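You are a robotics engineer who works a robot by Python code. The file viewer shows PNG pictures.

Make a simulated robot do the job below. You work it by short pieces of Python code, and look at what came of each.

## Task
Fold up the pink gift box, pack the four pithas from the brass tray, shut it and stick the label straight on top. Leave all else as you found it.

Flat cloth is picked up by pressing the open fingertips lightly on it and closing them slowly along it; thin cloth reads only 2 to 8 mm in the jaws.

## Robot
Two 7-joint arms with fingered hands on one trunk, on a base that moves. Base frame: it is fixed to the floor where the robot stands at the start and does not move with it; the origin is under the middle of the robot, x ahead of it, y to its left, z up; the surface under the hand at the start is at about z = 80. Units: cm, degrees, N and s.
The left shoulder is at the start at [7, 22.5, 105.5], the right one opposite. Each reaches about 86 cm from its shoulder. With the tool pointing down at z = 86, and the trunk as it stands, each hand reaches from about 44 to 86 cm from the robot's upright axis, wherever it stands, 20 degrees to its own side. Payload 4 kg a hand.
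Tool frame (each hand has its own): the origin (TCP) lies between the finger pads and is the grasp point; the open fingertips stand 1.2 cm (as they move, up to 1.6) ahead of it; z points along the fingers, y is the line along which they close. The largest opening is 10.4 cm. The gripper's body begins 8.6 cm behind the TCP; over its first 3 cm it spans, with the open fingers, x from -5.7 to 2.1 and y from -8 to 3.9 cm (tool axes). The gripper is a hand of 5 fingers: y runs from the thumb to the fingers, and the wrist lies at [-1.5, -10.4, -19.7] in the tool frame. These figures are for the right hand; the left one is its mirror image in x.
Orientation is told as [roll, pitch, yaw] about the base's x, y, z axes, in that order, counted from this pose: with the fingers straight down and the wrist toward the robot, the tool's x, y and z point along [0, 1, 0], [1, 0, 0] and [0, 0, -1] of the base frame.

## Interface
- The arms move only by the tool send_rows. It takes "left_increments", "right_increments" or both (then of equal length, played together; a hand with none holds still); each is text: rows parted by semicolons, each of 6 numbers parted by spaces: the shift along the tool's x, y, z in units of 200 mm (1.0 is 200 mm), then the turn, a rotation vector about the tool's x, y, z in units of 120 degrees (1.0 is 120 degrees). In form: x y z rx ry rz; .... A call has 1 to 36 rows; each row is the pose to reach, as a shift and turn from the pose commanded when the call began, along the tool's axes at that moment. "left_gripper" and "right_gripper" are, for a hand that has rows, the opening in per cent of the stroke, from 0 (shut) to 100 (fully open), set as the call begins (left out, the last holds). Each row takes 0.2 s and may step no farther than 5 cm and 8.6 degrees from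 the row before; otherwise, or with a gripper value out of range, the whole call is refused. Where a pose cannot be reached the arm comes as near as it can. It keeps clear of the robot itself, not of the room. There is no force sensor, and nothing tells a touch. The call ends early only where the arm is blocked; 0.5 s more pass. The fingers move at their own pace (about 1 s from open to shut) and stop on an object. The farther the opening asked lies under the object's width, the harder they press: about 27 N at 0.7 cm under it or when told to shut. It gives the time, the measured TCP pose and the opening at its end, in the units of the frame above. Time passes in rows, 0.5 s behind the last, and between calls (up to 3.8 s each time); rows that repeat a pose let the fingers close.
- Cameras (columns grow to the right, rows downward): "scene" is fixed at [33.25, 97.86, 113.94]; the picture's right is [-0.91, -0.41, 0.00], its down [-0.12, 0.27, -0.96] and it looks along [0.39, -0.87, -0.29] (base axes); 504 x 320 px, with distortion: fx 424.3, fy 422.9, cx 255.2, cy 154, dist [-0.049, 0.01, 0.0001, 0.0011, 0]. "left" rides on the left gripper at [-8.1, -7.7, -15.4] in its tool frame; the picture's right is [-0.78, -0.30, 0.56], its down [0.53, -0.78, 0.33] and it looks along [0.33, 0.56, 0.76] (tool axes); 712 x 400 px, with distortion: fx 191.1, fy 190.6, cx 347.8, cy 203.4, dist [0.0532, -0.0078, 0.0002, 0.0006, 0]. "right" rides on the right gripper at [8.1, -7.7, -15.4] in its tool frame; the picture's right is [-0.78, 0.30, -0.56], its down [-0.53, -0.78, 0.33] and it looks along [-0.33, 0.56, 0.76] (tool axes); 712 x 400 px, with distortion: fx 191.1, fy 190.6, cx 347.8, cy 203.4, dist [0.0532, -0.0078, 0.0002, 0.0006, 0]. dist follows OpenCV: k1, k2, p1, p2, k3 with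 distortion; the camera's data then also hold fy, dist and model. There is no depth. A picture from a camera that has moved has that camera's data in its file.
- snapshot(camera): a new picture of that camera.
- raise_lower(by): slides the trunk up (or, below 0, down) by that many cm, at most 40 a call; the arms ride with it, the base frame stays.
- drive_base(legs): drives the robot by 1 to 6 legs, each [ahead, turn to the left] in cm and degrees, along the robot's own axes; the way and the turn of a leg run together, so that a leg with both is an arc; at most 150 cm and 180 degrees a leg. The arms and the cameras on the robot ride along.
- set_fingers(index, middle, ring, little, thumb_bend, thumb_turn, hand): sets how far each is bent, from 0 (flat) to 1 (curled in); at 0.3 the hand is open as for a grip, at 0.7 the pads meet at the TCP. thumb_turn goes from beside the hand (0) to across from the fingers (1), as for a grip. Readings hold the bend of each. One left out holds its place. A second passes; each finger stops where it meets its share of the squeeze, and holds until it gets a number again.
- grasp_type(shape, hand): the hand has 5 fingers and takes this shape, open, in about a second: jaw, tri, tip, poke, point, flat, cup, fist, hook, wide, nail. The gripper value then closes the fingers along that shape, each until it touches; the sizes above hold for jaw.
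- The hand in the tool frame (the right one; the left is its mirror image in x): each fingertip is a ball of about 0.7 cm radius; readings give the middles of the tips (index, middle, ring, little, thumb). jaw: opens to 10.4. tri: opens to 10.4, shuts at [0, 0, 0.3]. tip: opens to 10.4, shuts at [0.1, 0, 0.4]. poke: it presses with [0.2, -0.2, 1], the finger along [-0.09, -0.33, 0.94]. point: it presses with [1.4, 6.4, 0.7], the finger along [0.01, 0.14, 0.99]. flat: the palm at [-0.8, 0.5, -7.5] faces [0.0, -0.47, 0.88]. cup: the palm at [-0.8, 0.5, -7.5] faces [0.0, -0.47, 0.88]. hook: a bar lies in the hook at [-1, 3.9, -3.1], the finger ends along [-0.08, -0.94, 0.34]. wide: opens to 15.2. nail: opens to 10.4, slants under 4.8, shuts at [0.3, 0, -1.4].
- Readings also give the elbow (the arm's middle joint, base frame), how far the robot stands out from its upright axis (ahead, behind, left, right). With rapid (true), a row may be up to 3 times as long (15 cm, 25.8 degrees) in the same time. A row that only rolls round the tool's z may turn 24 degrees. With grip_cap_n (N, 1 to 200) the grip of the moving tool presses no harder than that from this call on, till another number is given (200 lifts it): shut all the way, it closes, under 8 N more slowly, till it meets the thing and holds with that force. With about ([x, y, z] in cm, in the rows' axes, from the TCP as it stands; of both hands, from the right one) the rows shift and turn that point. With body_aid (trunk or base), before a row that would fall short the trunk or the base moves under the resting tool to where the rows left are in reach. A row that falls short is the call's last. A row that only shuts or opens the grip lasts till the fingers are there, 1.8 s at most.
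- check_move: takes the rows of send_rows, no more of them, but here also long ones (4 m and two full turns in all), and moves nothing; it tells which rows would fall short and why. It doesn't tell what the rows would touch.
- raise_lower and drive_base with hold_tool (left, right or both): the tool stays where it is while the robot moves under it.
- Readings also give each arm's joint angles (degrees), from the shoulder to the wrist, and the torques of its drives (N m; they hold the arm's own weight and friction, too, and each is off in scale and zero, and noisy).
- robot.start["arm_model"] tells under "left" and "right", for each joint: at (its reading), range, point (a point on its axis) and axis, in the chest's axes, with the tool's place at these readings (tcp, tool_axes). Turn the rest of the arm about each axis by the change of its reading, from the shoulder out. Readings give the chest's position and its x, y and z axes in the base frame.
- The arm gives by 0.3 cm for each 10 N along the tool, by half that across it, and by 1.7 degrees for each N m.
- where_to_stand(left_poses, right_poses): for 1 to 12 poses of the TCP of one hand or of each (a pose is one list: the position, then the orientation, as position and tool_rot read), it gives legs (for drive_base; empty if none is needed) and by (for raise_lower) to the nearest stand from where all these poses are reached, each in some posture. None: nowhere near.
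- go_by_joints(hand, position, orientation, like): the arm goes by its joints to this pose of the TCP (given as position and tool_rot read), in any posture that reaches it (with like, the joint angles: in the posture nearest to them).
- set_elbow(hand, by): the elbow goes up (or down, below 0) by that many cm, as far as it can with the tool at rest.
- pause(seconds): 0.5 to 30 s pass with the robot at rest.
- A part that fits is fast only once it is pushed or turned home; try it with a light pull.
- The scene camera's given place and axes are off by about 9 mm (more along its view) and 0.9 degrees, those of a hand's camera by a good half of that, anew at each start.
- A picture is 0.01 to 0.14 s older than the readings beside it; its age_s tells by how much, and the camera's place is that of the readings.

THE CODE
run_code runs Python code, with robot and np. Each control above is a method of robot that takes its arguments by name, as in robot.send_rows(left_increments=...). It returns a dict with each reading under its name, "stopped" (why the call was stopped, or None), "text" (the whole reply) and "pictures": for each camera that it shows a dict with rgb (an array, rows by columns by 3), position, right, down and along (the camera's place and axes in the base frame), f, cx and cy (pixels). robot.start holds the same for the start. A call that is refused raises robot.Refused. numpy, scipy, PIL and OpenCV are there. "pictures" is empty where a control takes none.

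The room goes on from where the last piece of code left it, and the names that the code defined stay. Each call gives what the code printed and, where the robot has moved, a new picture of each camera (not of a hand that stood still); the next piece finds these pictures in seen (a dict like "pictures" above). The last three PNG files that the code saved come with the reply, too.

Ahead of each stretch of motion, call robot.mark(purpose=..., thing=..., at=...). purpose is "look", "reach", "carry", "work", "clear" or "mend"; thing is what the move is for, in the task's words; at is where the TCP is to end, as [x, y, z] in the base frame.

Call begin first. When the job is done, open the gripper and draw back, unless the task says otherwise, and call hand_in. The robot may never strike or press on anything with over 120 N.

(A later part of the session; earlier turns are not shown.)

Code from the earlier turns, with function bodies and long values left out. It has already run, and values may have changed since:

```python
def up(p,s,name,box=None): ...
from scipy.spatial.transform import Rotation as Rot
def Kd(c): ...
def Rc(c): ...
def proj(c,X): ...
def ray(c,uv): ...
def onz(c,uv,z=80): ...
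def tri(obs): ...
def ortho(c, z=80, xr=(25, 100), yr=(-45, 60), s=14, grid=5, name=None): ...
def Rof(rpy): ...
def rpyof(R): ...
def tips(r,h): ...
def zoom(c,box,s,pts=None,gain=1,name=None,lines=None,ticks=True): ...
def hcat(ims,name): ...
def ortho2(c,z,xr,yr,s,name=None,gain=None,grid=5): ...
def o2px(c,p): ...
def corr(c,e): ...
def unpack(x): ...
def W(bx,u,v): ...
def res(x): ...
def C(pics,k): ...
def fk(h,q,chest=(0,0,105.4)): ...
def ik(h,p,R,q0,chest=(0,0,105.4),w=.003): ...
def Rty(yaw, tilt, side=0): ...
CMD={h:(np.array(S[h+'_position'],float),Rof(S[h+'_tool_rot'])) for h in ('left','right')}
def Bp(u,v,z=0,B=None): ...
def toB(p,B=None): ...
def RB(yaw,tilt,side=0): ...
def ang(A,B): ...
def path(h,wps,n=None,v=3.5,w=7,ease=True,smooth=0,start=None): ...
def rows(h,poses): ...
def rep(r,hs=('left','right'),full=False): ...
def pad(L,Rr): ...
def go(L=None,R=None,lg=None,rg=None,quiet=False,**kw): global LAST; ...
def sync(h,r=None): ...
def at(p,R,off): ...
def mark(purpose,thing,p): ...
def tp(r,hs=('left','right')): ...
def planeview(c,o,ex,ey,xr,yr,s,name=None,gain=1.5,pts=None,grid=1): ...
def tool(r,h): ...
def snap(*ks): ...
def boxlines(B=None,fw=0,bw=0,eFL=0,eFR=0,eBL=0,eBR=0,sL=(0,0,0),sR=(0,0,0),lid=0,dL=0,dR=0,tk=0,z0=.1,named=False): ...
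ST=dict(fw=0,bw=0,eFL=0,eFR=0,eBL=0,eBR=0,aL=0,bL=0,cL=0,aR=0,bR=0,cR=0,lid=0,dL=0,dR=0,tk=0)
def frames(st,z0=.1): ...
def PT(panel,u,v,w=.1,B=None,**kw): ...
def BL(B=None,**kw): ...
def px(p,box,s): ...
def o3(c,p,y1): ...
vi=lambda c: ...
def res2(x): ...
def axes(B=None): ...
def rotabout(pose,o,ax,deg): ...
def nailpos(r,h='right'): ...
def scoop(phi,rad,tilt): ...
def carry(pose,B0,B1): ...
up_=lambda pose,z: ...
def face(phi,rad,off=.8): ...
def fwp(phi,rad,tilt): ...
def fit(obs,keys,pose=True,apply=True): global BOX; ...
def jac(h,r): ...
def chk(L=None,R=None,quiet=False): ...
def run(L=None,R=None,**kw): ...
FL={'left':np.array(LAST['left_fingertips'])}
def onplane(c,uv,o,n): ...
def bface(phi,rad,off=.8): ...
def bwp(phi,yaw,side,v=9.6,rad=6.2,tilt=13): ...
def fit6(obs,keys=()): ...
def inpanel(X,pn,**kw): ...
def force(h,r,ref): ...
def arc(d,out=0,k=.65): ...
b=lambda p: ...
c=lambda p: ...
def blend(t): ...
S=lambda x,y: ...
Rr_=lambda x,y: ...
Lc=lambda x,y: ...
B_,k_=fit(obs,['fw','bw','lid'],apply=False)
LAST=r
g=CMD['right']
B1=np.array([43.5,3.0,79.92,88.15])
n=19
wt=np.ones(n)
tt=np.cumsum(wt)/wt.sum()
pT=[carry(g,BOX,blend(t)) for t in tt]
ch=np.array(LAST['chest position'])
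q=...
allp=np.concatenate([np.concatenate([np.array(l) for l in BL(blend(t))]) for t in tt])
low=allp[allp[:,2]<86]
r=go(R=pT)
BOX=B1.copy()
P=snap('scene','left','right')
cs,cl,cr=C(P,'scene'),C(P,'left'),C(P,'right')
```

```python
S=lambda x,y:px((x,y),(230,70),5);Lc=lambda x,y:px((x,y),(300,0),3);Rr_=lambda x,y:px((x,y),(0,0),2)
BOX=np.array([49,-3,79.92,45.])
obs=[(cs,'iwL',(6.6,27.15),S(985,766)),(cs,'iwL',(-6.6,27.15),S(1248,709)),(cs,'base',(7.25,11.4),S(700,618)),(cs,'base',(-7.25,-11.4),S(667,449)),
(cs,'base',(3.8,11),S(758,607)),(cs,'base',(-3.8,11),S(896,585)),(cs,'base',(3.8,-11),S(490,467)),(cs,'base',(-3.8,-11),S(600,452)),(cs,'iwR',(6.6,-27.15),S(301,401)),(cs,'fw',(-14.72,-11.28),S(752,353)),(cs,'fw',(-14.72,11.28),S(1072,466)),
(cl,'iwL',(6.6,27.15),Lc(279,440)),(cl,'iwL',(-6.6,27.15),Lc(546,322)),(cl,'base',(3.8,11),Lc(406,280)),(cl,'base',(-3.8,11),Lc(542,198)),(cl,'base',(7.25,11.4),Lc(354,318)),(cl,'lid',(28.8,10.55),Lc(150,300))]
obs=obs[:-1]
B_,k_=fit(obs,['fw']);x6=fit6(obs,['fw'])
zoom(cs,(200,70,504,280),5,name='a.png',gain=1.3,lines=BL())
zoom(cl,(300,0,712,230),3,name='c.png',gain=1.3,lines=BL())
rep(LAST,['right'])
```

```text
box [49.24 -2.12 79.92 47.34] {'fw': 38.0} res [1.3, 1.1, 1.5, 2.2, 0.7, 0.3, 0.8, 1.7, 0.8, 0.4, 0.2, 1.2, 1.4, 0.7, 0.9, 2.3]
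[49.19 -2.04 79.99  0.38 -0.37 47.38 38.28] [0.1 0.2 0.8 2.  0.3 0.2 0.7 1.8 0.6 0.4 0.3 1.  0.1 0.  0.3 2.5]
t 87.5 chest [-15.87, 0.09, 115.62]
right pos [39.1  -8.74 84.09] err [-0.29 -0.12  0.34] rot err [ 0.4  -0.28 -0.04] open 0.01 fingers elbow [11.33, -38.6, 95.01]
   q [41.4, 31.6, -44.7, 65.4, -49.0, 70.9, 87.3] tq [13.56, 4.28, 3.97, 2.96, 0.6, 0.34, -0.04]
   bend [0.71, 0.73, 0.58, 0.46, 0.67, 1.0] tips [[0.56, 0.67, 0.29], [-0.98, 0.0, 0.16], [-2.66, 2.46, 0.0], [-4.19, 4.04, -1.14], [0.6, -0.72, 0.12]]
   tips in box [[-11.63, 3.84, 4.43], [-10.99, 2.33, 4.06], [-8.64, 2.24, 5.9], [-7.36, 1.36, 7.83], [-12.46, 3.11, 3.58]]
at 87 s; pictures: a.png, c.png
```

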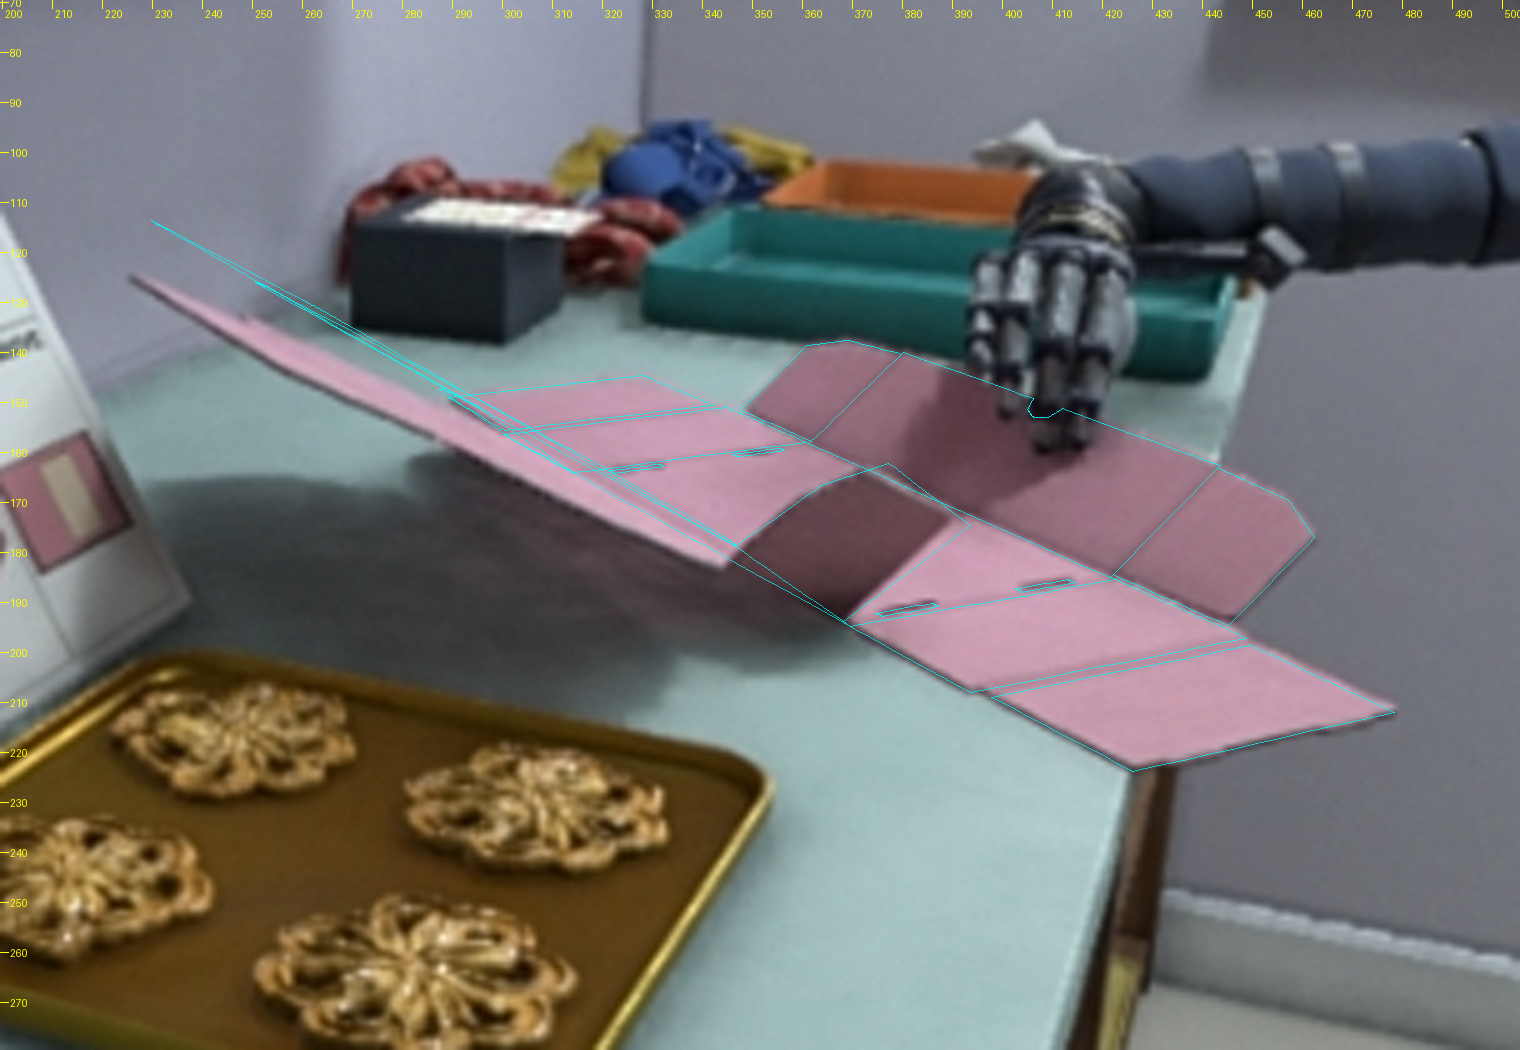

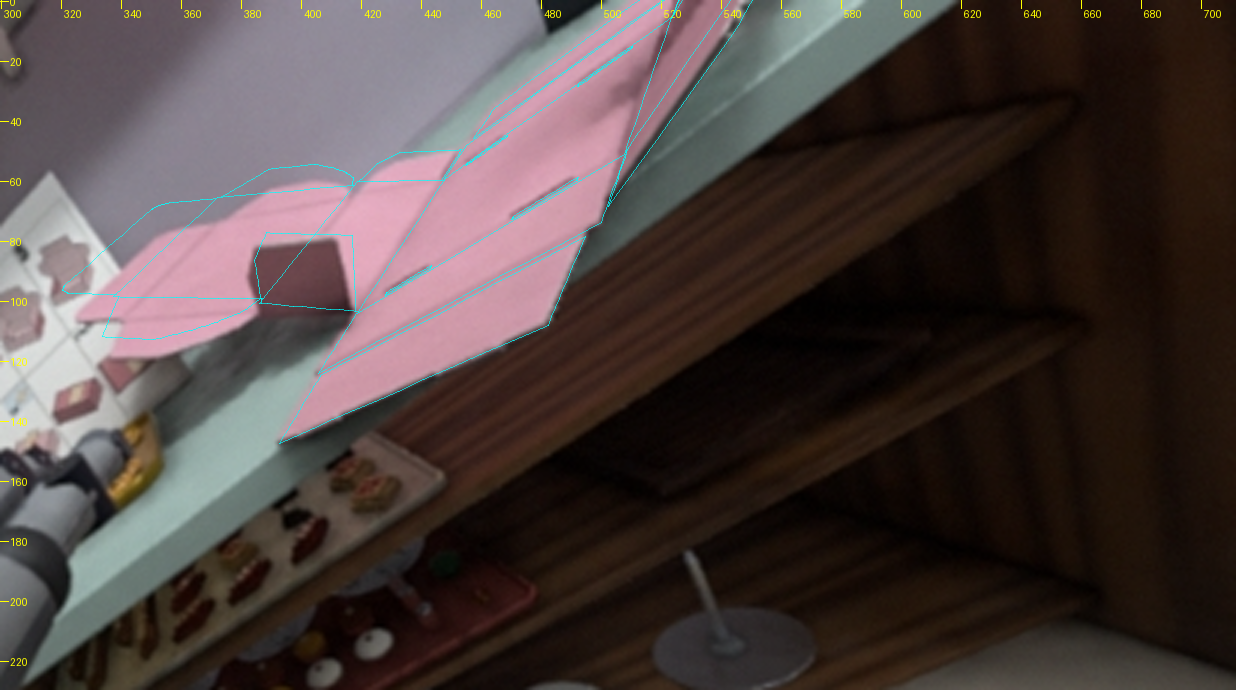

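```python
obs2=[(cl,'dL',(28.8,10.55),Lc(122,300))]
ST.update(bw=32.,lid=-4.)
piv=(tips(LAST,'right')[0]+tips(LAST,'right')[4])/2;print('pivot',piv,toB(piv))
def turnB(B,o,deg):
    Rz=Rot.from_euler('z',deg,degrees=True).as_matrix();p=np.r_[o[:2],B[2]];return np.r_[p+Rz@(B[:3]-p),B[3]+deg]
print(turnB(BOX,piv,88.15-BOX[3]))
MIDL=np.array(FL['left'][1]);print(FL)
Rl=RB(-90,-28)
a0=at(Bp(6.6,10.0,12),Rl,MIDL);a1=at(Bp(6.6,10.6,3.0),Rl,MIDL)
mid=at([30,22,92],Rty(-22,0),MIDL)
pA=path('left',[mid,a0,a1],smooth=1.2)
print(len(pA),chk(L=pA))
for p,R in pA: print(np.round(p+R@MIDL,1),np.round(toB(p+R@MIDL),1))
print(np.round(toB(a1[0]+np.array(FL['left'])@a1[1].T),1))
zoom(cs,(200,70,504,280),5,name='a.png',gain=1.3,lines=BL(),pts=[np.r_[x,.7] for x in a1[0]+np.array(FL['left'])@a1[1].T])
```

```text
pivot [38.52 -8.62 83.92] [-12.05   3.47   4.  ]
[42.38  3.31 79.92 88.15]
{'left': array([[-1.1 ,  9.57, -2.41],
       [ 0.94, 10.63, -1.85],
       [ 3.34,  9.68, -2.39],
       [ 5.4 ,  7.22, -3.22],
       [-4.09,  5.54, -4.7 ]]), 'right': array([[ 1.1 ,  9.57, -2.41],
       [-0.94, 10.63, -1.85],
       [-3.34,  9.68, -2.39],
       [-5.4 ,  7.22, -3.22],
       [ 4.09,  5.54, -4.7 ]])}
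16 rows: left hand would fall short: row 2, 3, 4, 5, 6, 7, 8, 9, 10, 11, 12, 13, 14 (row 2: joint 4 at its end (1 is at the shoulder); short by 2.2 cm and 7.0 degrees; another posture of the arm reaches the last pose; with body_aid the robot looks for a place from which the rows are in reach)
16 False
[23.8 30.2 89.4] [ 6.5 40.6  9.4]
[25.3 28.4 90. ] [ 6.3 38.3 10.1]
[26.8 26.7 90.6] [ 6.  36.1 10.7]
[28.  25.  91.1] [ 5.6 34.  11.2]
[29.3 23.3 91.6] [ 5.2 31.9 11.6]
[31.1 21.5 91.8] [ 5.  29.3 11.9]
[33.3 19.5 92. ] [ 5.1 26.4 12.1]
[35.9 17.5 92. ] [ 5.4 23.1 12.1]
[38.4 15.6 92. ] [ 5.7 19.9 12. ]
[40.9 13.7 91.9] [ 6.  16.8 12. ]
[43.3 11.9 91.9] [ 6.3 13.8 12. ]
[45.  10.4 91.1] [ 6.3 11.6 11.1]
[45.9  9.8 89.3] [ 6.5 10.5  9.4]
[46.1  9.8 86.5] [ 6.6 10.4  6.6]
[46.   9.9 84.1] [ 6.6 10.5  4.1]
[45.9  9.9 82.9] [ 6.6 10.6  3. ]
[[ 4.6 11.3  4. ]
 [ 6.6 10.6  3. ]
 [ 9.  11.2  3.9]
 [11.1 13.   5.8]
 [ 1.6 13.8  7.9]]
at 87 s; pictures: scene, a.png
```

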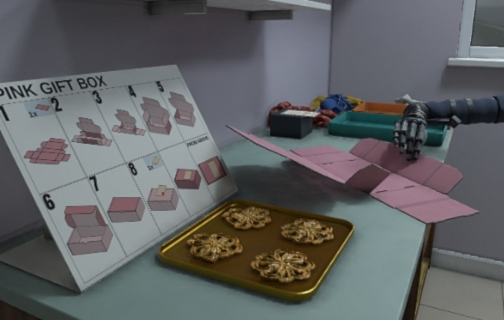

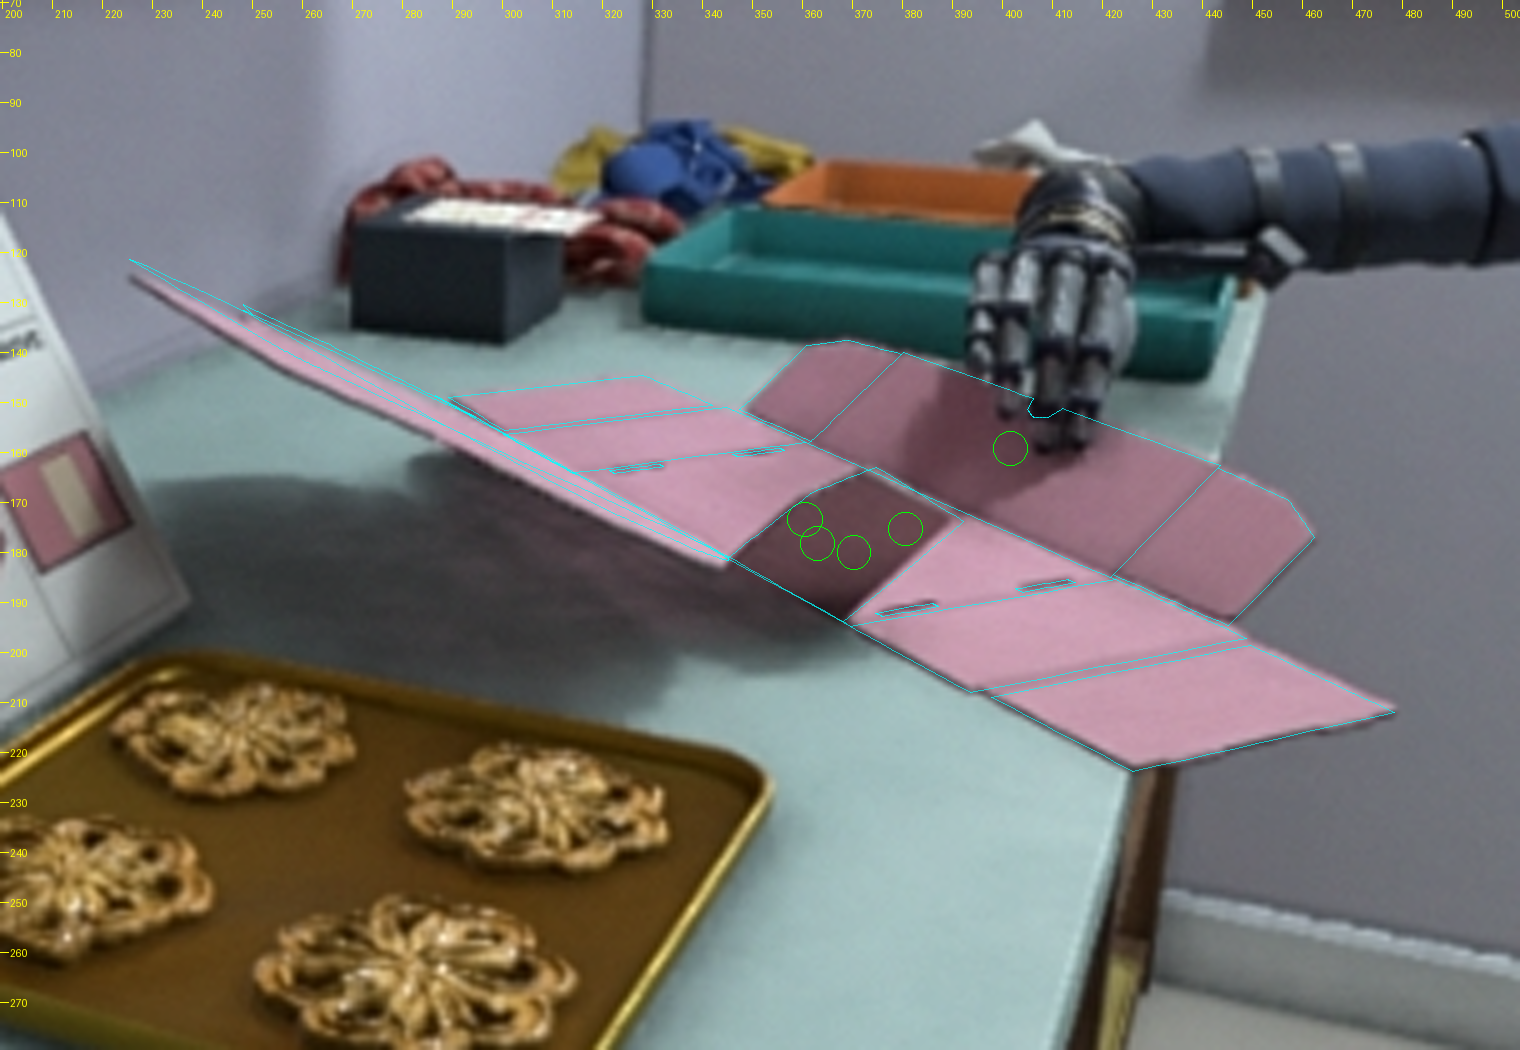

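```python
mid=at([39,17,93],Rty(-20,12),MIDL)
pA=path('left',[mid,a0,a1],smooth=1.2)
print(len(pA),chk(L=pA))
a2=at(Bp(6.6,11.8,3.0),Rl,MIDL)
pB=path('left',[a2]+[rotabout(at(Bp(6.6,11.8+min(.7,d/20),3.0),Rl,MIDL),piv,[0,0,1],d) for d in np.linspace(5,38,8)],start=a1,v=2,w=5)
print(len(pB),chk(L=pA+pB))
for p,R in pA+pB: print(np.round(p+R@MIDL,1),'wrist',np.round(p+R@[1.5,-10.4,-19.7],1))
```

```text
17 rows: left hand would fall short: row 2, 3, 4, 5, 6, 7, 8, 9, 10, 11, 12 (row 2: joint 4 at its end (1 is at the shoulder); short by 2.3 cm and 3.0 degrees; another posture of the arm reaches the last pose; with body_aid the robot looks for a place from which the rows are in reach)
17 False
28 rows: left hand would fall short: row 2, 3, 4, 5, 6, 7, 8, 9, 10, 11, 12 (row 2: joint 4 at its end (1 is at the shoulder); short by 2.3 cm and 3.0 degrees; another posture of the arm reaches the last pose; with body_aid the robot looks for a place from which the rows are in reach)
11 False
[24.4 29.8 89.4] wrist [-2.4 33.3 95. ]
[27.2 27.5 90.1] wrist [ 0.9 32.1 97.1]
[29.9 25.1 90.8] wrist [ 4.3 30.7 99.2]
[32.6 22.8 91.4] wrist [  7.7  29.4 101.3]
[35.2 20.4 92.1] wrist [ 11.2  28.  103.3]
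[37.6 18.3 92.7] wrist [ 14.6  26.7 105.2]
[39.6 16.5 92.9] wrist [ 17.9  25.6 107.3]
[41.2 15.1 92.8] wrist [ 21.3  24.5 109.5]
[42.4 13.9 92.7] wrist [ 24.6  23.4 111.5]
[43.5 12.7 92.5] wrist [ 28.   22.1 113.3]
[44.5 11.7 92.3] wrist [ 31.3  20.7 114.8]
[45.4 10.7 92.1] wrist [ 34.7  19.2 116.1]
[45.8 10.  91.2] wrist [ 37.7  17.6 116.4]
[46.1  9.7 89.4] wrist [ 39.  17. 115.]
[46.1  9.8 86.5] wrist [ 39.   17.1 112.2]
[46.   9.9 84.1] wrist [ 38.9  17.2 109.7]
[45.9  9.9 82.9] wrist [ 38.8  17.2 108.6]
[45.2 10.6 82.9] wrist [ 38.1  17.9 108.6]
[43.6 11.2 82.9] wrist [ 36.1  18.  108.6]
[42.1 11.6 82.9] wrist [ 34.   17.9 108.6]
[40.5 11.9 82.9] wrist [ 32.   17.6 108.6]
[38.9 12.1 82.9] wrist [ 30.   17.2 108.6]
[37.3 12.  82.9] wrist [ 28.1  16.4 108.6]
[35.7 11.9 82.9] wrist [ 26.2  15.6 108.6]
[34.2 11.6 82.9] wrist [ 24.4  14.6 108.6]
[32.7 11.3 82.9] wrist [ 22.7  13.5 108.6]
[31.6 10.9 82.9] wrist [ 21.5  12.5 108.6]
[31.  10.7 82.9] wrist [ 20.9  12.1 108.6]
at 87 s; pictures: scene
```

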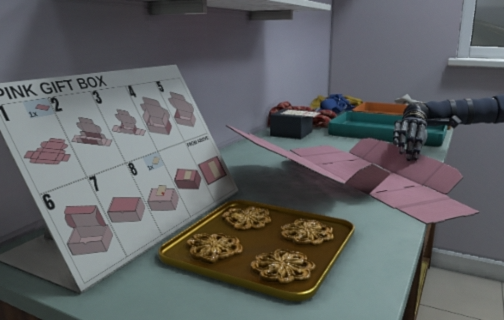

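```python
m0=at([33,28,89.5],Rty(-8,28),MIDL);mid=at([41,17,93],Rty(-22,10),MIDL)
pA=path('left',[m0,mid,a0,a1],smooth=1.2)
print(len(pA),chk(L=pA+pB))
print(LAST['left_joint angles'])
```

```text
28 rows: every row is in reach
17 True
[-61.4, 21.0, 21.5, 141.6, 31.4, -16.2, -2.9]
at 87 s; pictures: scene
```

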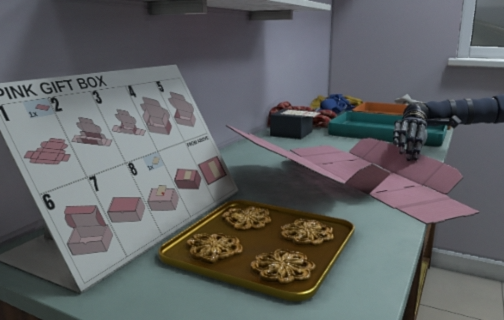

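```python
mark('reach','pink gift box (raised ear)',pA[-1][0])
r=robot.set_fingers(middle=0.55,hand='right');LAST=r
r=go(L=pA);rep(r,['right'])
P=snap('scene','left','right');cs,cl,cr=C(P,'scene'),C(P,'left'),C(P,'right')
zoom(cs,(200,70,504,280),5,name='a.png',gain=1.3,lines=BL())
zoom(cl,(0,0,712,400),2,name='c.png',gain=1.3,lines=BL())
```

```text
t 92.9 chest [-15.82, 0.1, 115.6]
left pos [37.79 16.25 86.28] err [0.05 0.07 0.  ] rot err [0.27 0.03 0.27] open 9.6 flat elbow [16.56, 37.34, 100.39]
   q [56.6, 29.4, -51.9, 89.3, 59.0, -98.4, 2.7] tq [17.0, 0.07, 6.34, 3.94, -0.01, 0.25, 0.23]
   bend [0.01, 0.0, 0.0, 0.0, 0.32, 0.0] tips [[-1.07, 9.62, -2.38], [1.1, 10.77, -2.07], [3.23, 9.71, -2.36], [5.41, 7.62, -3.63], [-4.07, 5.66, -4.69]]
   tips in box [[4.73, 11.26, 3.91], [6.91, 10.4, 3.1], [9.03, 11.21, 3.86], [11.2, 12.46, 5.97], [1.71, 13.64, 7.81]]
t 92.9 chest [-15.82, 0.1, 115.6]
right pos [39.22 -8.61 83.91] err [-0.17  0.01  0.16] rot err [ 0.2   0.   -0.16] open 0.01 fingers elbow [11.53, -38.52, 94.82]
   q [41.5, 31.6, -44.9, 65.4, -49.0, 70.7, 87.6] tq [13.67, 4.48, 5.0, 3.76, 0.99, 0.14, -0.3]
   bend [0.69, 0.57, 0.58, 0.46, 0.77, 1.0] tips [[0.41, 1.0, 0.43], [-1.02, 2.24, 0.66], [-2.66, 2.46, 0.0], [-4.19, 4.04, -1.14], [0.23, -0.36, -0.01]]
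   tips in box [[-11.1, 3.96, 4.38], [-9.36, 3.64, 5.08], [-8.46, 2.23, 5.71], [-7.16, 1.35, 7.62], [-11.91, 2.95, 3.75]]
at 93 s; pictures: scene, left, a.png, c.png
```

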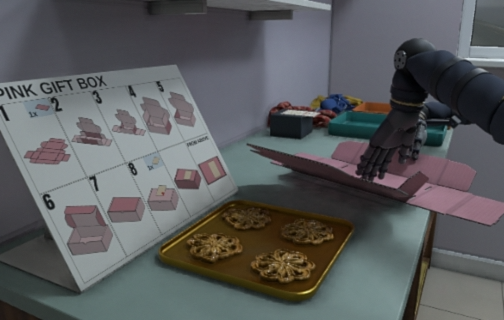

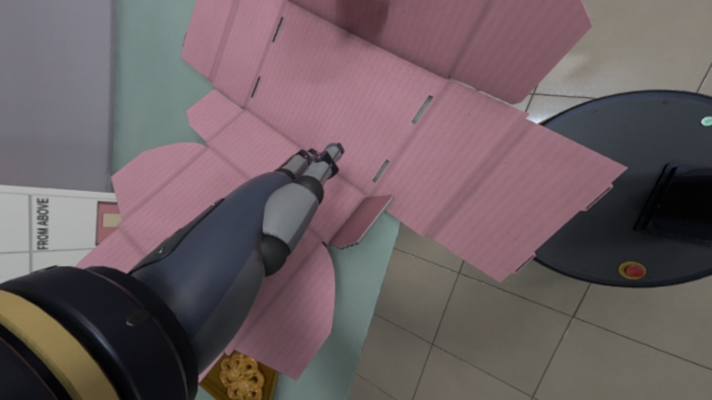

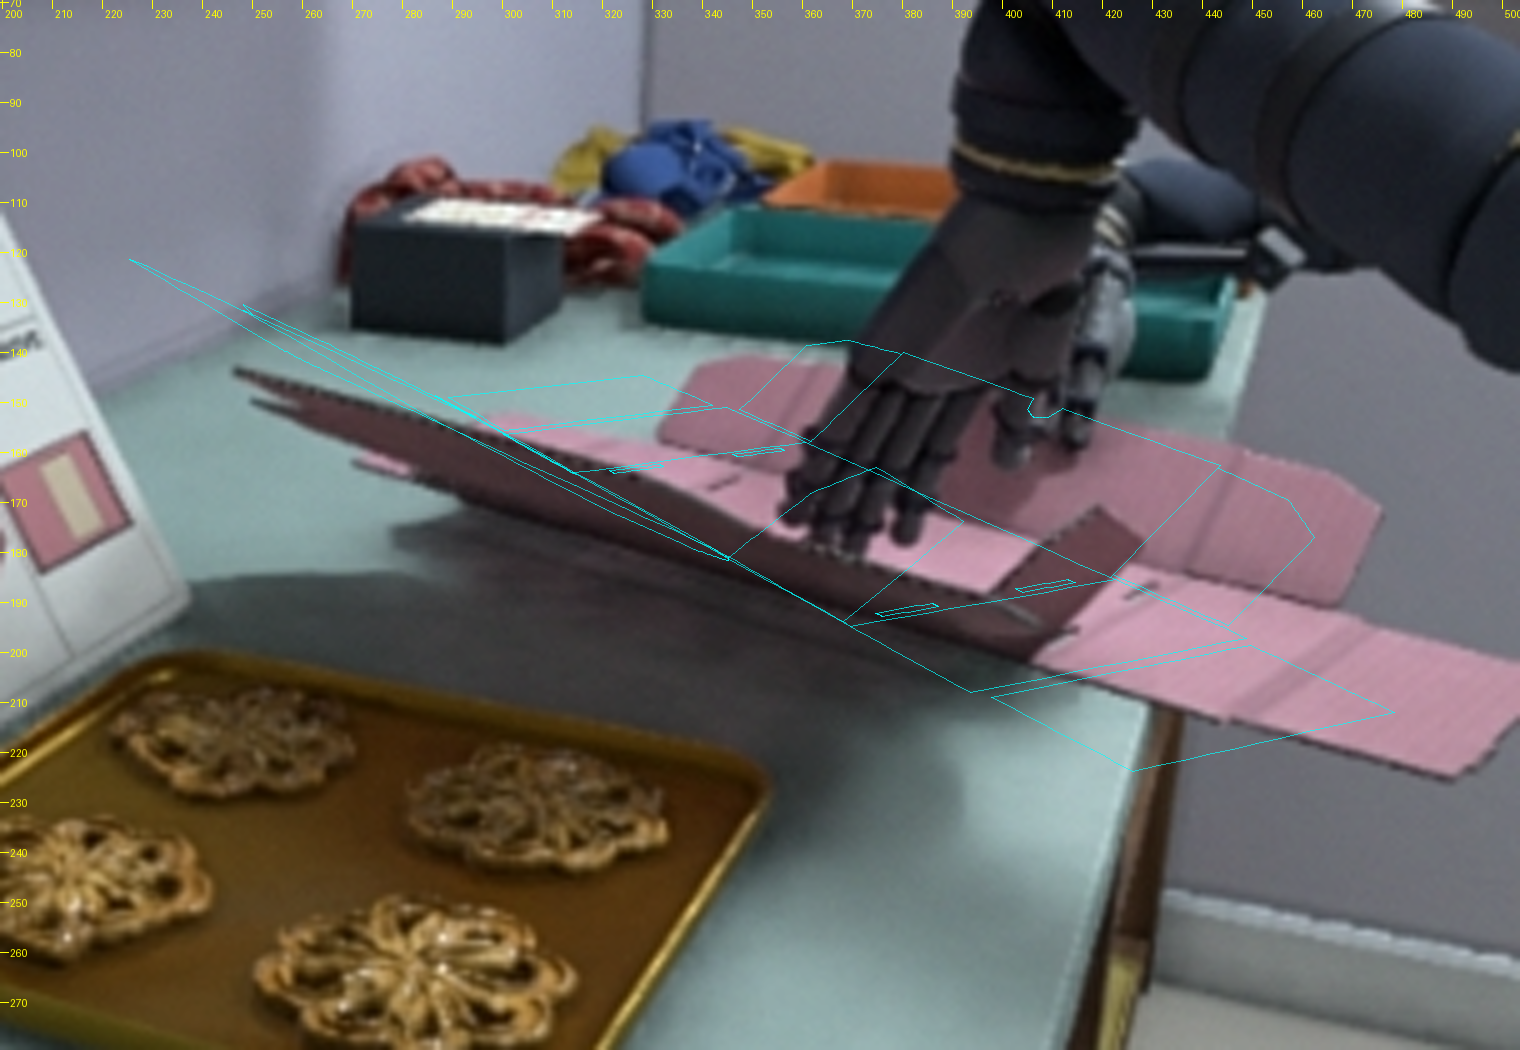

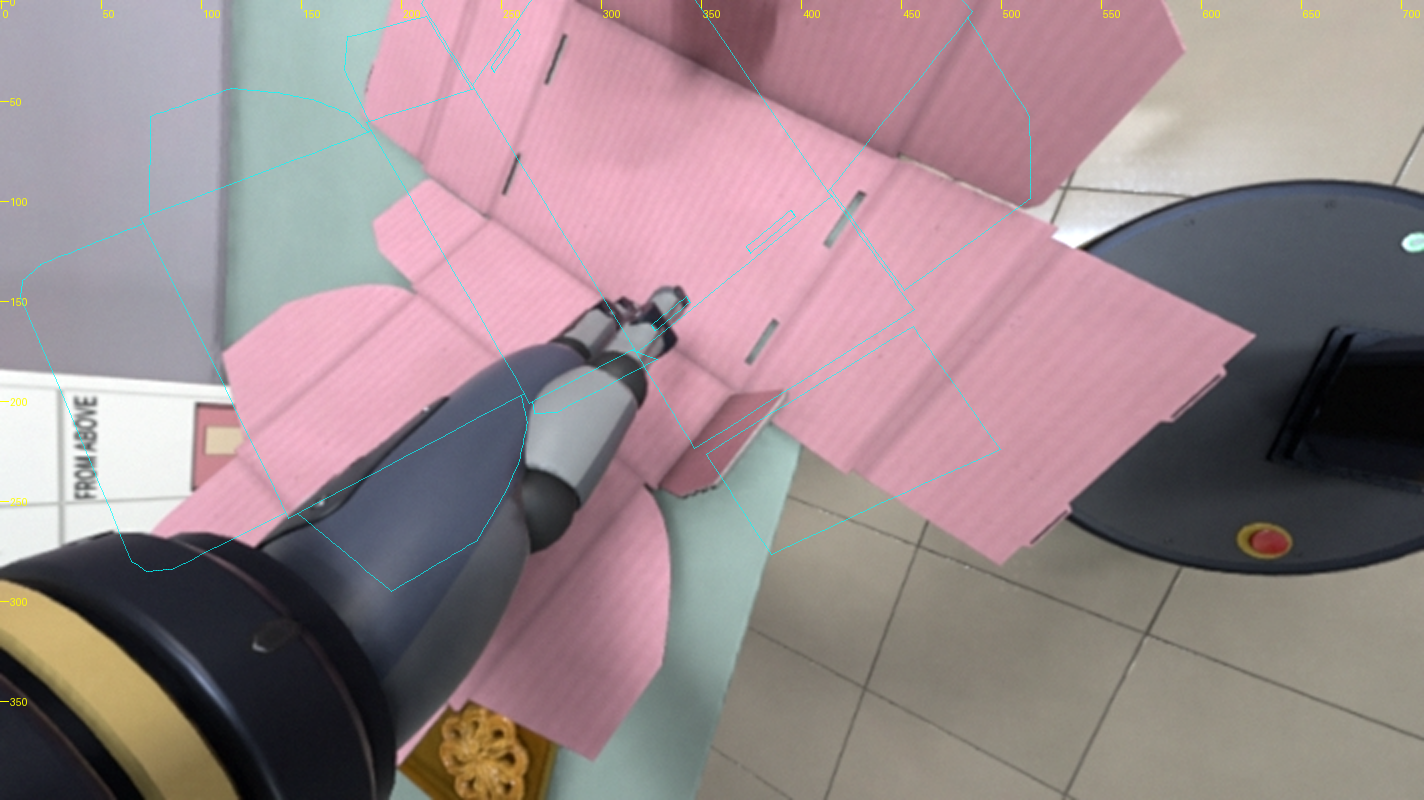

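```python
Lc=lambda x,y:px((x,y),(0,0),2);S=lambda x,y:px((x,y),(200,70),5)
BOX=turnB(BOX,piv,24)
obs=[(cl,'iwL',(6.6,27.15),Lc(1002,565)),(cl,'iwL',(-6.6,27.15),Lc(1255,336)),(cl,'base',(3.8,11),Lc(762,342)),(cl,'base',(-3.8,11),Lc(845,219)),(cl,'base',(3.8,-11),Lc(511,174)),(cl,'base',(-3.8,-11),Lc(556,59)),
(cl,'base',(-7.25,11.4),Lc(898,155)),(cl,'base',(7.25,-11.4),Lc(487,216)),(cl,'lid',(14.74,10.9),Lc(647,485)),(cl,'lid',(14.74,-10.9),Lc(413,290)),(cl,'lid',(28.8,10.55),Lc(467,700)),(cl,'lid',(28.8,-10.55),Lc(243,445)),(cl,'eBL',(7.45,18.05),Lc(785,391)),(cs,'iwL',(6.6,27.15),S(1455,779)),(cs,'base',(7.25,11.4),S(1030,662)),(cs,'eBL',(7.45,18.05),S(1098,508)),(cs,'fw',(-14.72,11.28),S(1245,452))]
fit(obs,['fw','bw','lid','eBL'])
zoom(cl,(0,0,712,400),2,name='c.png',gain=1.3,lines=BL())
piv=(tips(LAST,'right')[0]+tips(LAST,'right')[4])/2;print('pivot',piv,toB(piv),turnB(BOX,piv,88.15-BOX[3]))
print(np.round(toB(tips(LAST,'left')),1))
```

```text
box [46.36  1.14 79.92 69.13] {'fw': 37.3, 'bw': 25.8, 'lid': 1.2, 'eBL': 65.0} res [2.6, 1.6, 0.6, 0.5, 1.8, 1.5, 1.0, 2.8, 2.5, 3.9, 2.3, 2.1, 1.5, 2.0, 0.1, 9.5, 0.3]
pivot [38.9  -8.24 83.98] [-11.42   3.63   4.06] [42.89  3.06 79.92 88.15]
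[[ 6.6  4.8  3.9]
 [ 8.3  3.2  3.1]
 [10.5  3.2  3.9]
 [13.   3.6  6. ]
 [ 4.6  8.2  7.8]]
at 93 s; pictures: c.png
```

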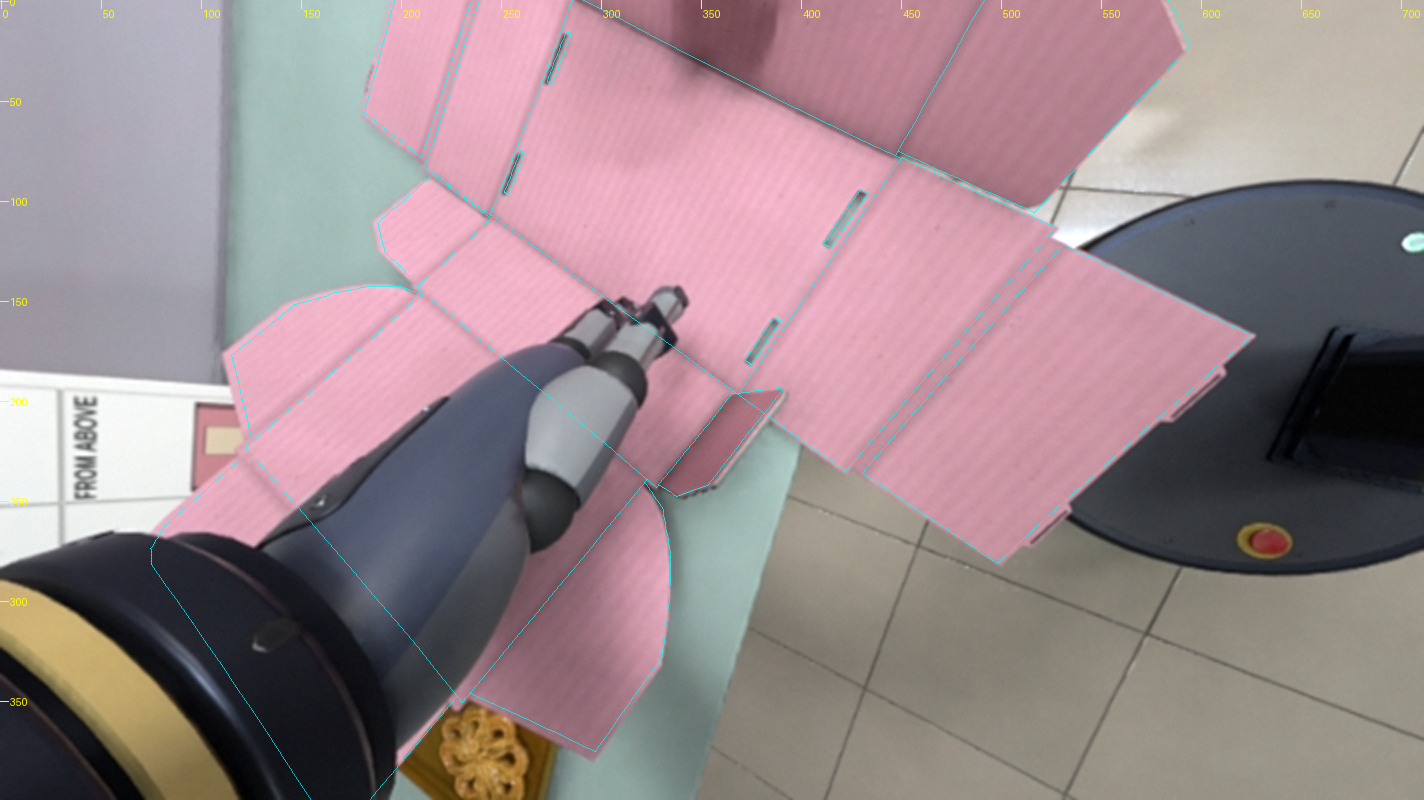

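```python
obs=[o for o in obs if not(o[0] is cs and o[1]=='eBL')]+[(cs,'eBL',(12.0,18.05),S(1098,508)),(cs,'eFL',(-7.45,18.05),S(1345,604)),(cs,'base',(-3.8,11),S(1141,591)),(cs,'base',(-3.8,-11),S(723,484)),(cs,'iwR',(6.6,-27.15),S(352,463)),(cs,'dL',(28.8,10.55),S(1010,603))][:5]
x6=fit6(obs,['fw','bw','lid','eBL'])
zoom(cs,(230,120,504,240),5,name='a.png',gain=1.5,lines=BL())
zoom(cs,(230,120,504,240),5,name='b.png',gain=1.8)
zoom(cr,(100,60,500,330),3,name='c.png',gain=1.3,lines=BL())
```

```text
[46.37  1.19 80.12 -0.1  -0.02 69.16 35.57 26.17 -0.62 64.24] [2.  0.1 0.1 0.2 0.8 1.  0.6 1.4 1.5 1.9 2.6 3.3 0.7 2.1 0.7 0.1 0.6 2.5 0.7 1.  1.9]
at 93 s; pictures: a.png, b.png, c.png
```

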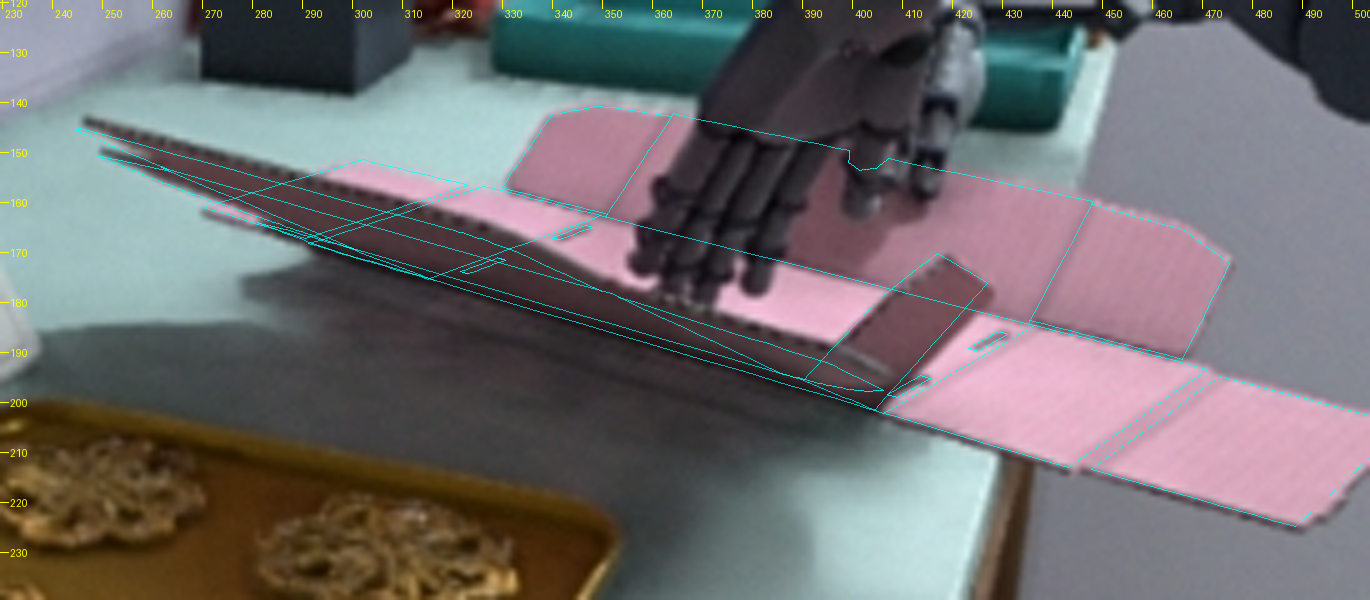

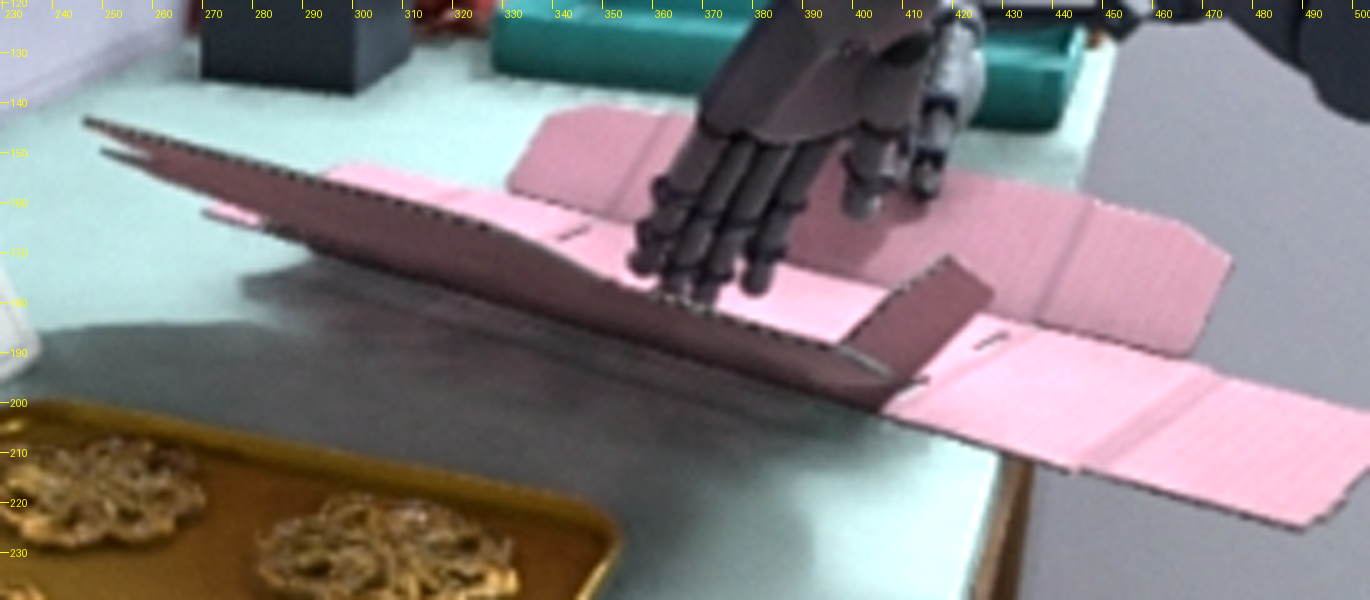

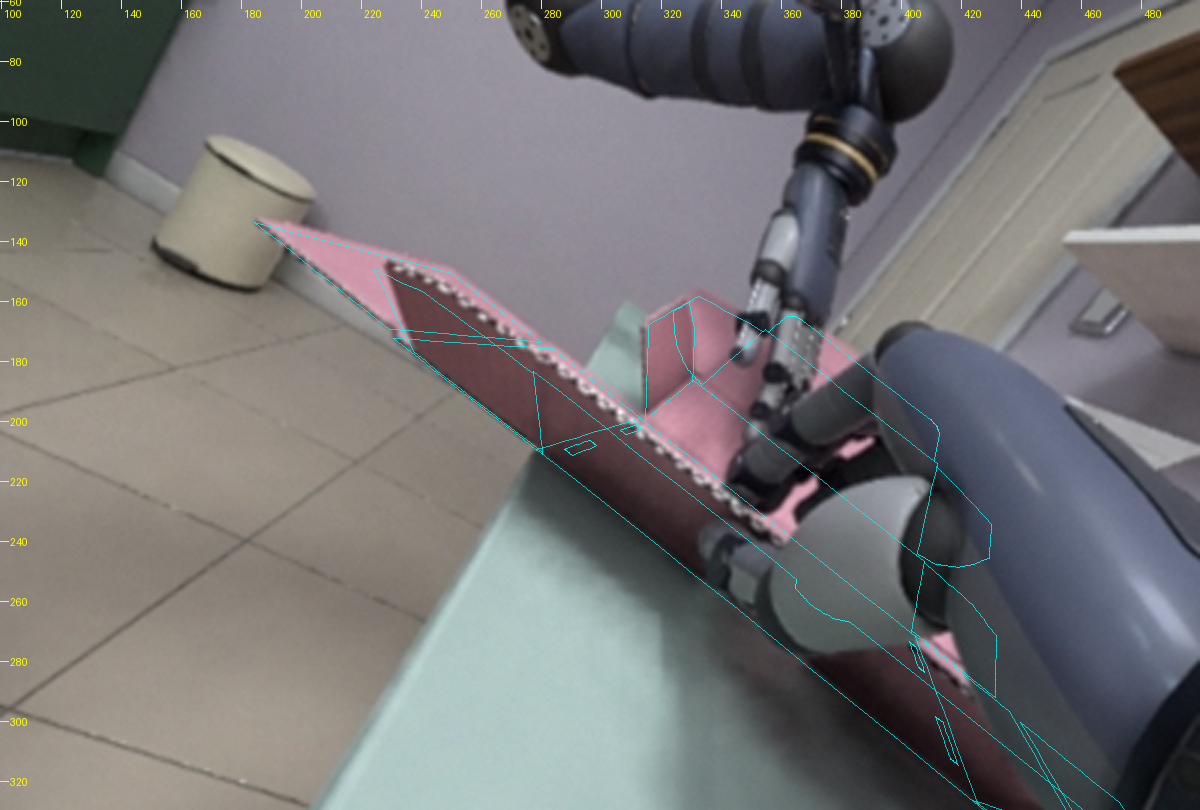

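```python
ST.update(fw=36.,bw=26.,lid=-.5,eBL=64.)
Rl=RB(-90,-28)
a2=at(Bp(6.8,11.5,3.0),RB(-100,-28),MIDL)
pB=path('left',[a2]+[rotabout(at(Bp(6.8,11.8+min(.3,d/20),3.0),RB(-100,-28),MIDL),piv,[0,0,1],d) for d in np.linspace(5,19,4)],v=2.2,w=5,smooth=.5)
mark('work','pink gift box (turn it on the table)',pB[-1][0])
r=run(L=pB);rep(r,['right'])
BOX=turnB(BOX,piv,19)
P=snap('scene','left','right');cs,cl,cr=C(P,'scene'),C(P,'left'),C(P,'right')
zoom(cs,(230,100,504,260),5,name='a.png',gain=1.3,lines=BL())
zoom(cl,(0,0,712,400),2,name='c.png',gain=1.3,lines=BL())
```

```text
t 95.3 chest [-15.85, -0.11, 115.44]
left pos [20.71 11.48 86.3 ] err [-0.09  0.04  0.02] rot err [-0.11 -0.08  0.02] open 9.6 flat elbow [13.48, 41.65, 100.37]
   q [54.0, 38.9, -64.3, 127.3, 59.8, -103.0, 64.8] tq [11.63, 1.21, 5.95, 2.59, -0.23, 0.2, 0.13]
   bend [0.01, 0.0, 0.0, 0.0, 0.32, 0.0] tips [[-1.07, 9.62, -2.38], [1.1, 10.77, -2.07], [3.25, 9.89, -2.37], [5.41, 7.62, -3.63], [-4.07, 5.66, -4.69]]
   tips in box [[0.97, 17.98, 3.98], [3.25, 17.46, 3.17], [5.27, 18.43, 3.84], [7.19, 20.17, 6.01], [-2.37, 19.9, 7.88]]
t 95.3 chest [-15.85, -0.11, 115.44]
right pos [39.22 -8.6  83.9 ] err [-0.17  0.02  0.15] rot err [ 0.2   0.   -0.16] open 0.01 fingers elbow [11.14, -38.67, 94.87]
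   q [41.5, 31.7, -44.9, 65.8, -49.0, 70.6, 87.9] tq [14.29, 4.43, 5.23, 3.2, 1.07, 0.09, -0.35]
   bend [0.68, 0.57, 0.58, 0.46, 0.77, 1.0] tips [[0.41, 1.0, 0.43], [-1.02, 2.24, 0.66], [-2.66, 2.46, 0.0], [-4.19, 4.04, -1.14], [0.23, -0.36, -0.01]]
   tips in box [[-10.85, 3.95, 4.37], [-9.35, 3.0, 5.07], [-9.03, 1.36, 5.7], [-8.16, 0.06, 7.61], [-11.97, 3.32, 3.74]]
at 95 s; pictures: scene, left, a.png, c.png
```

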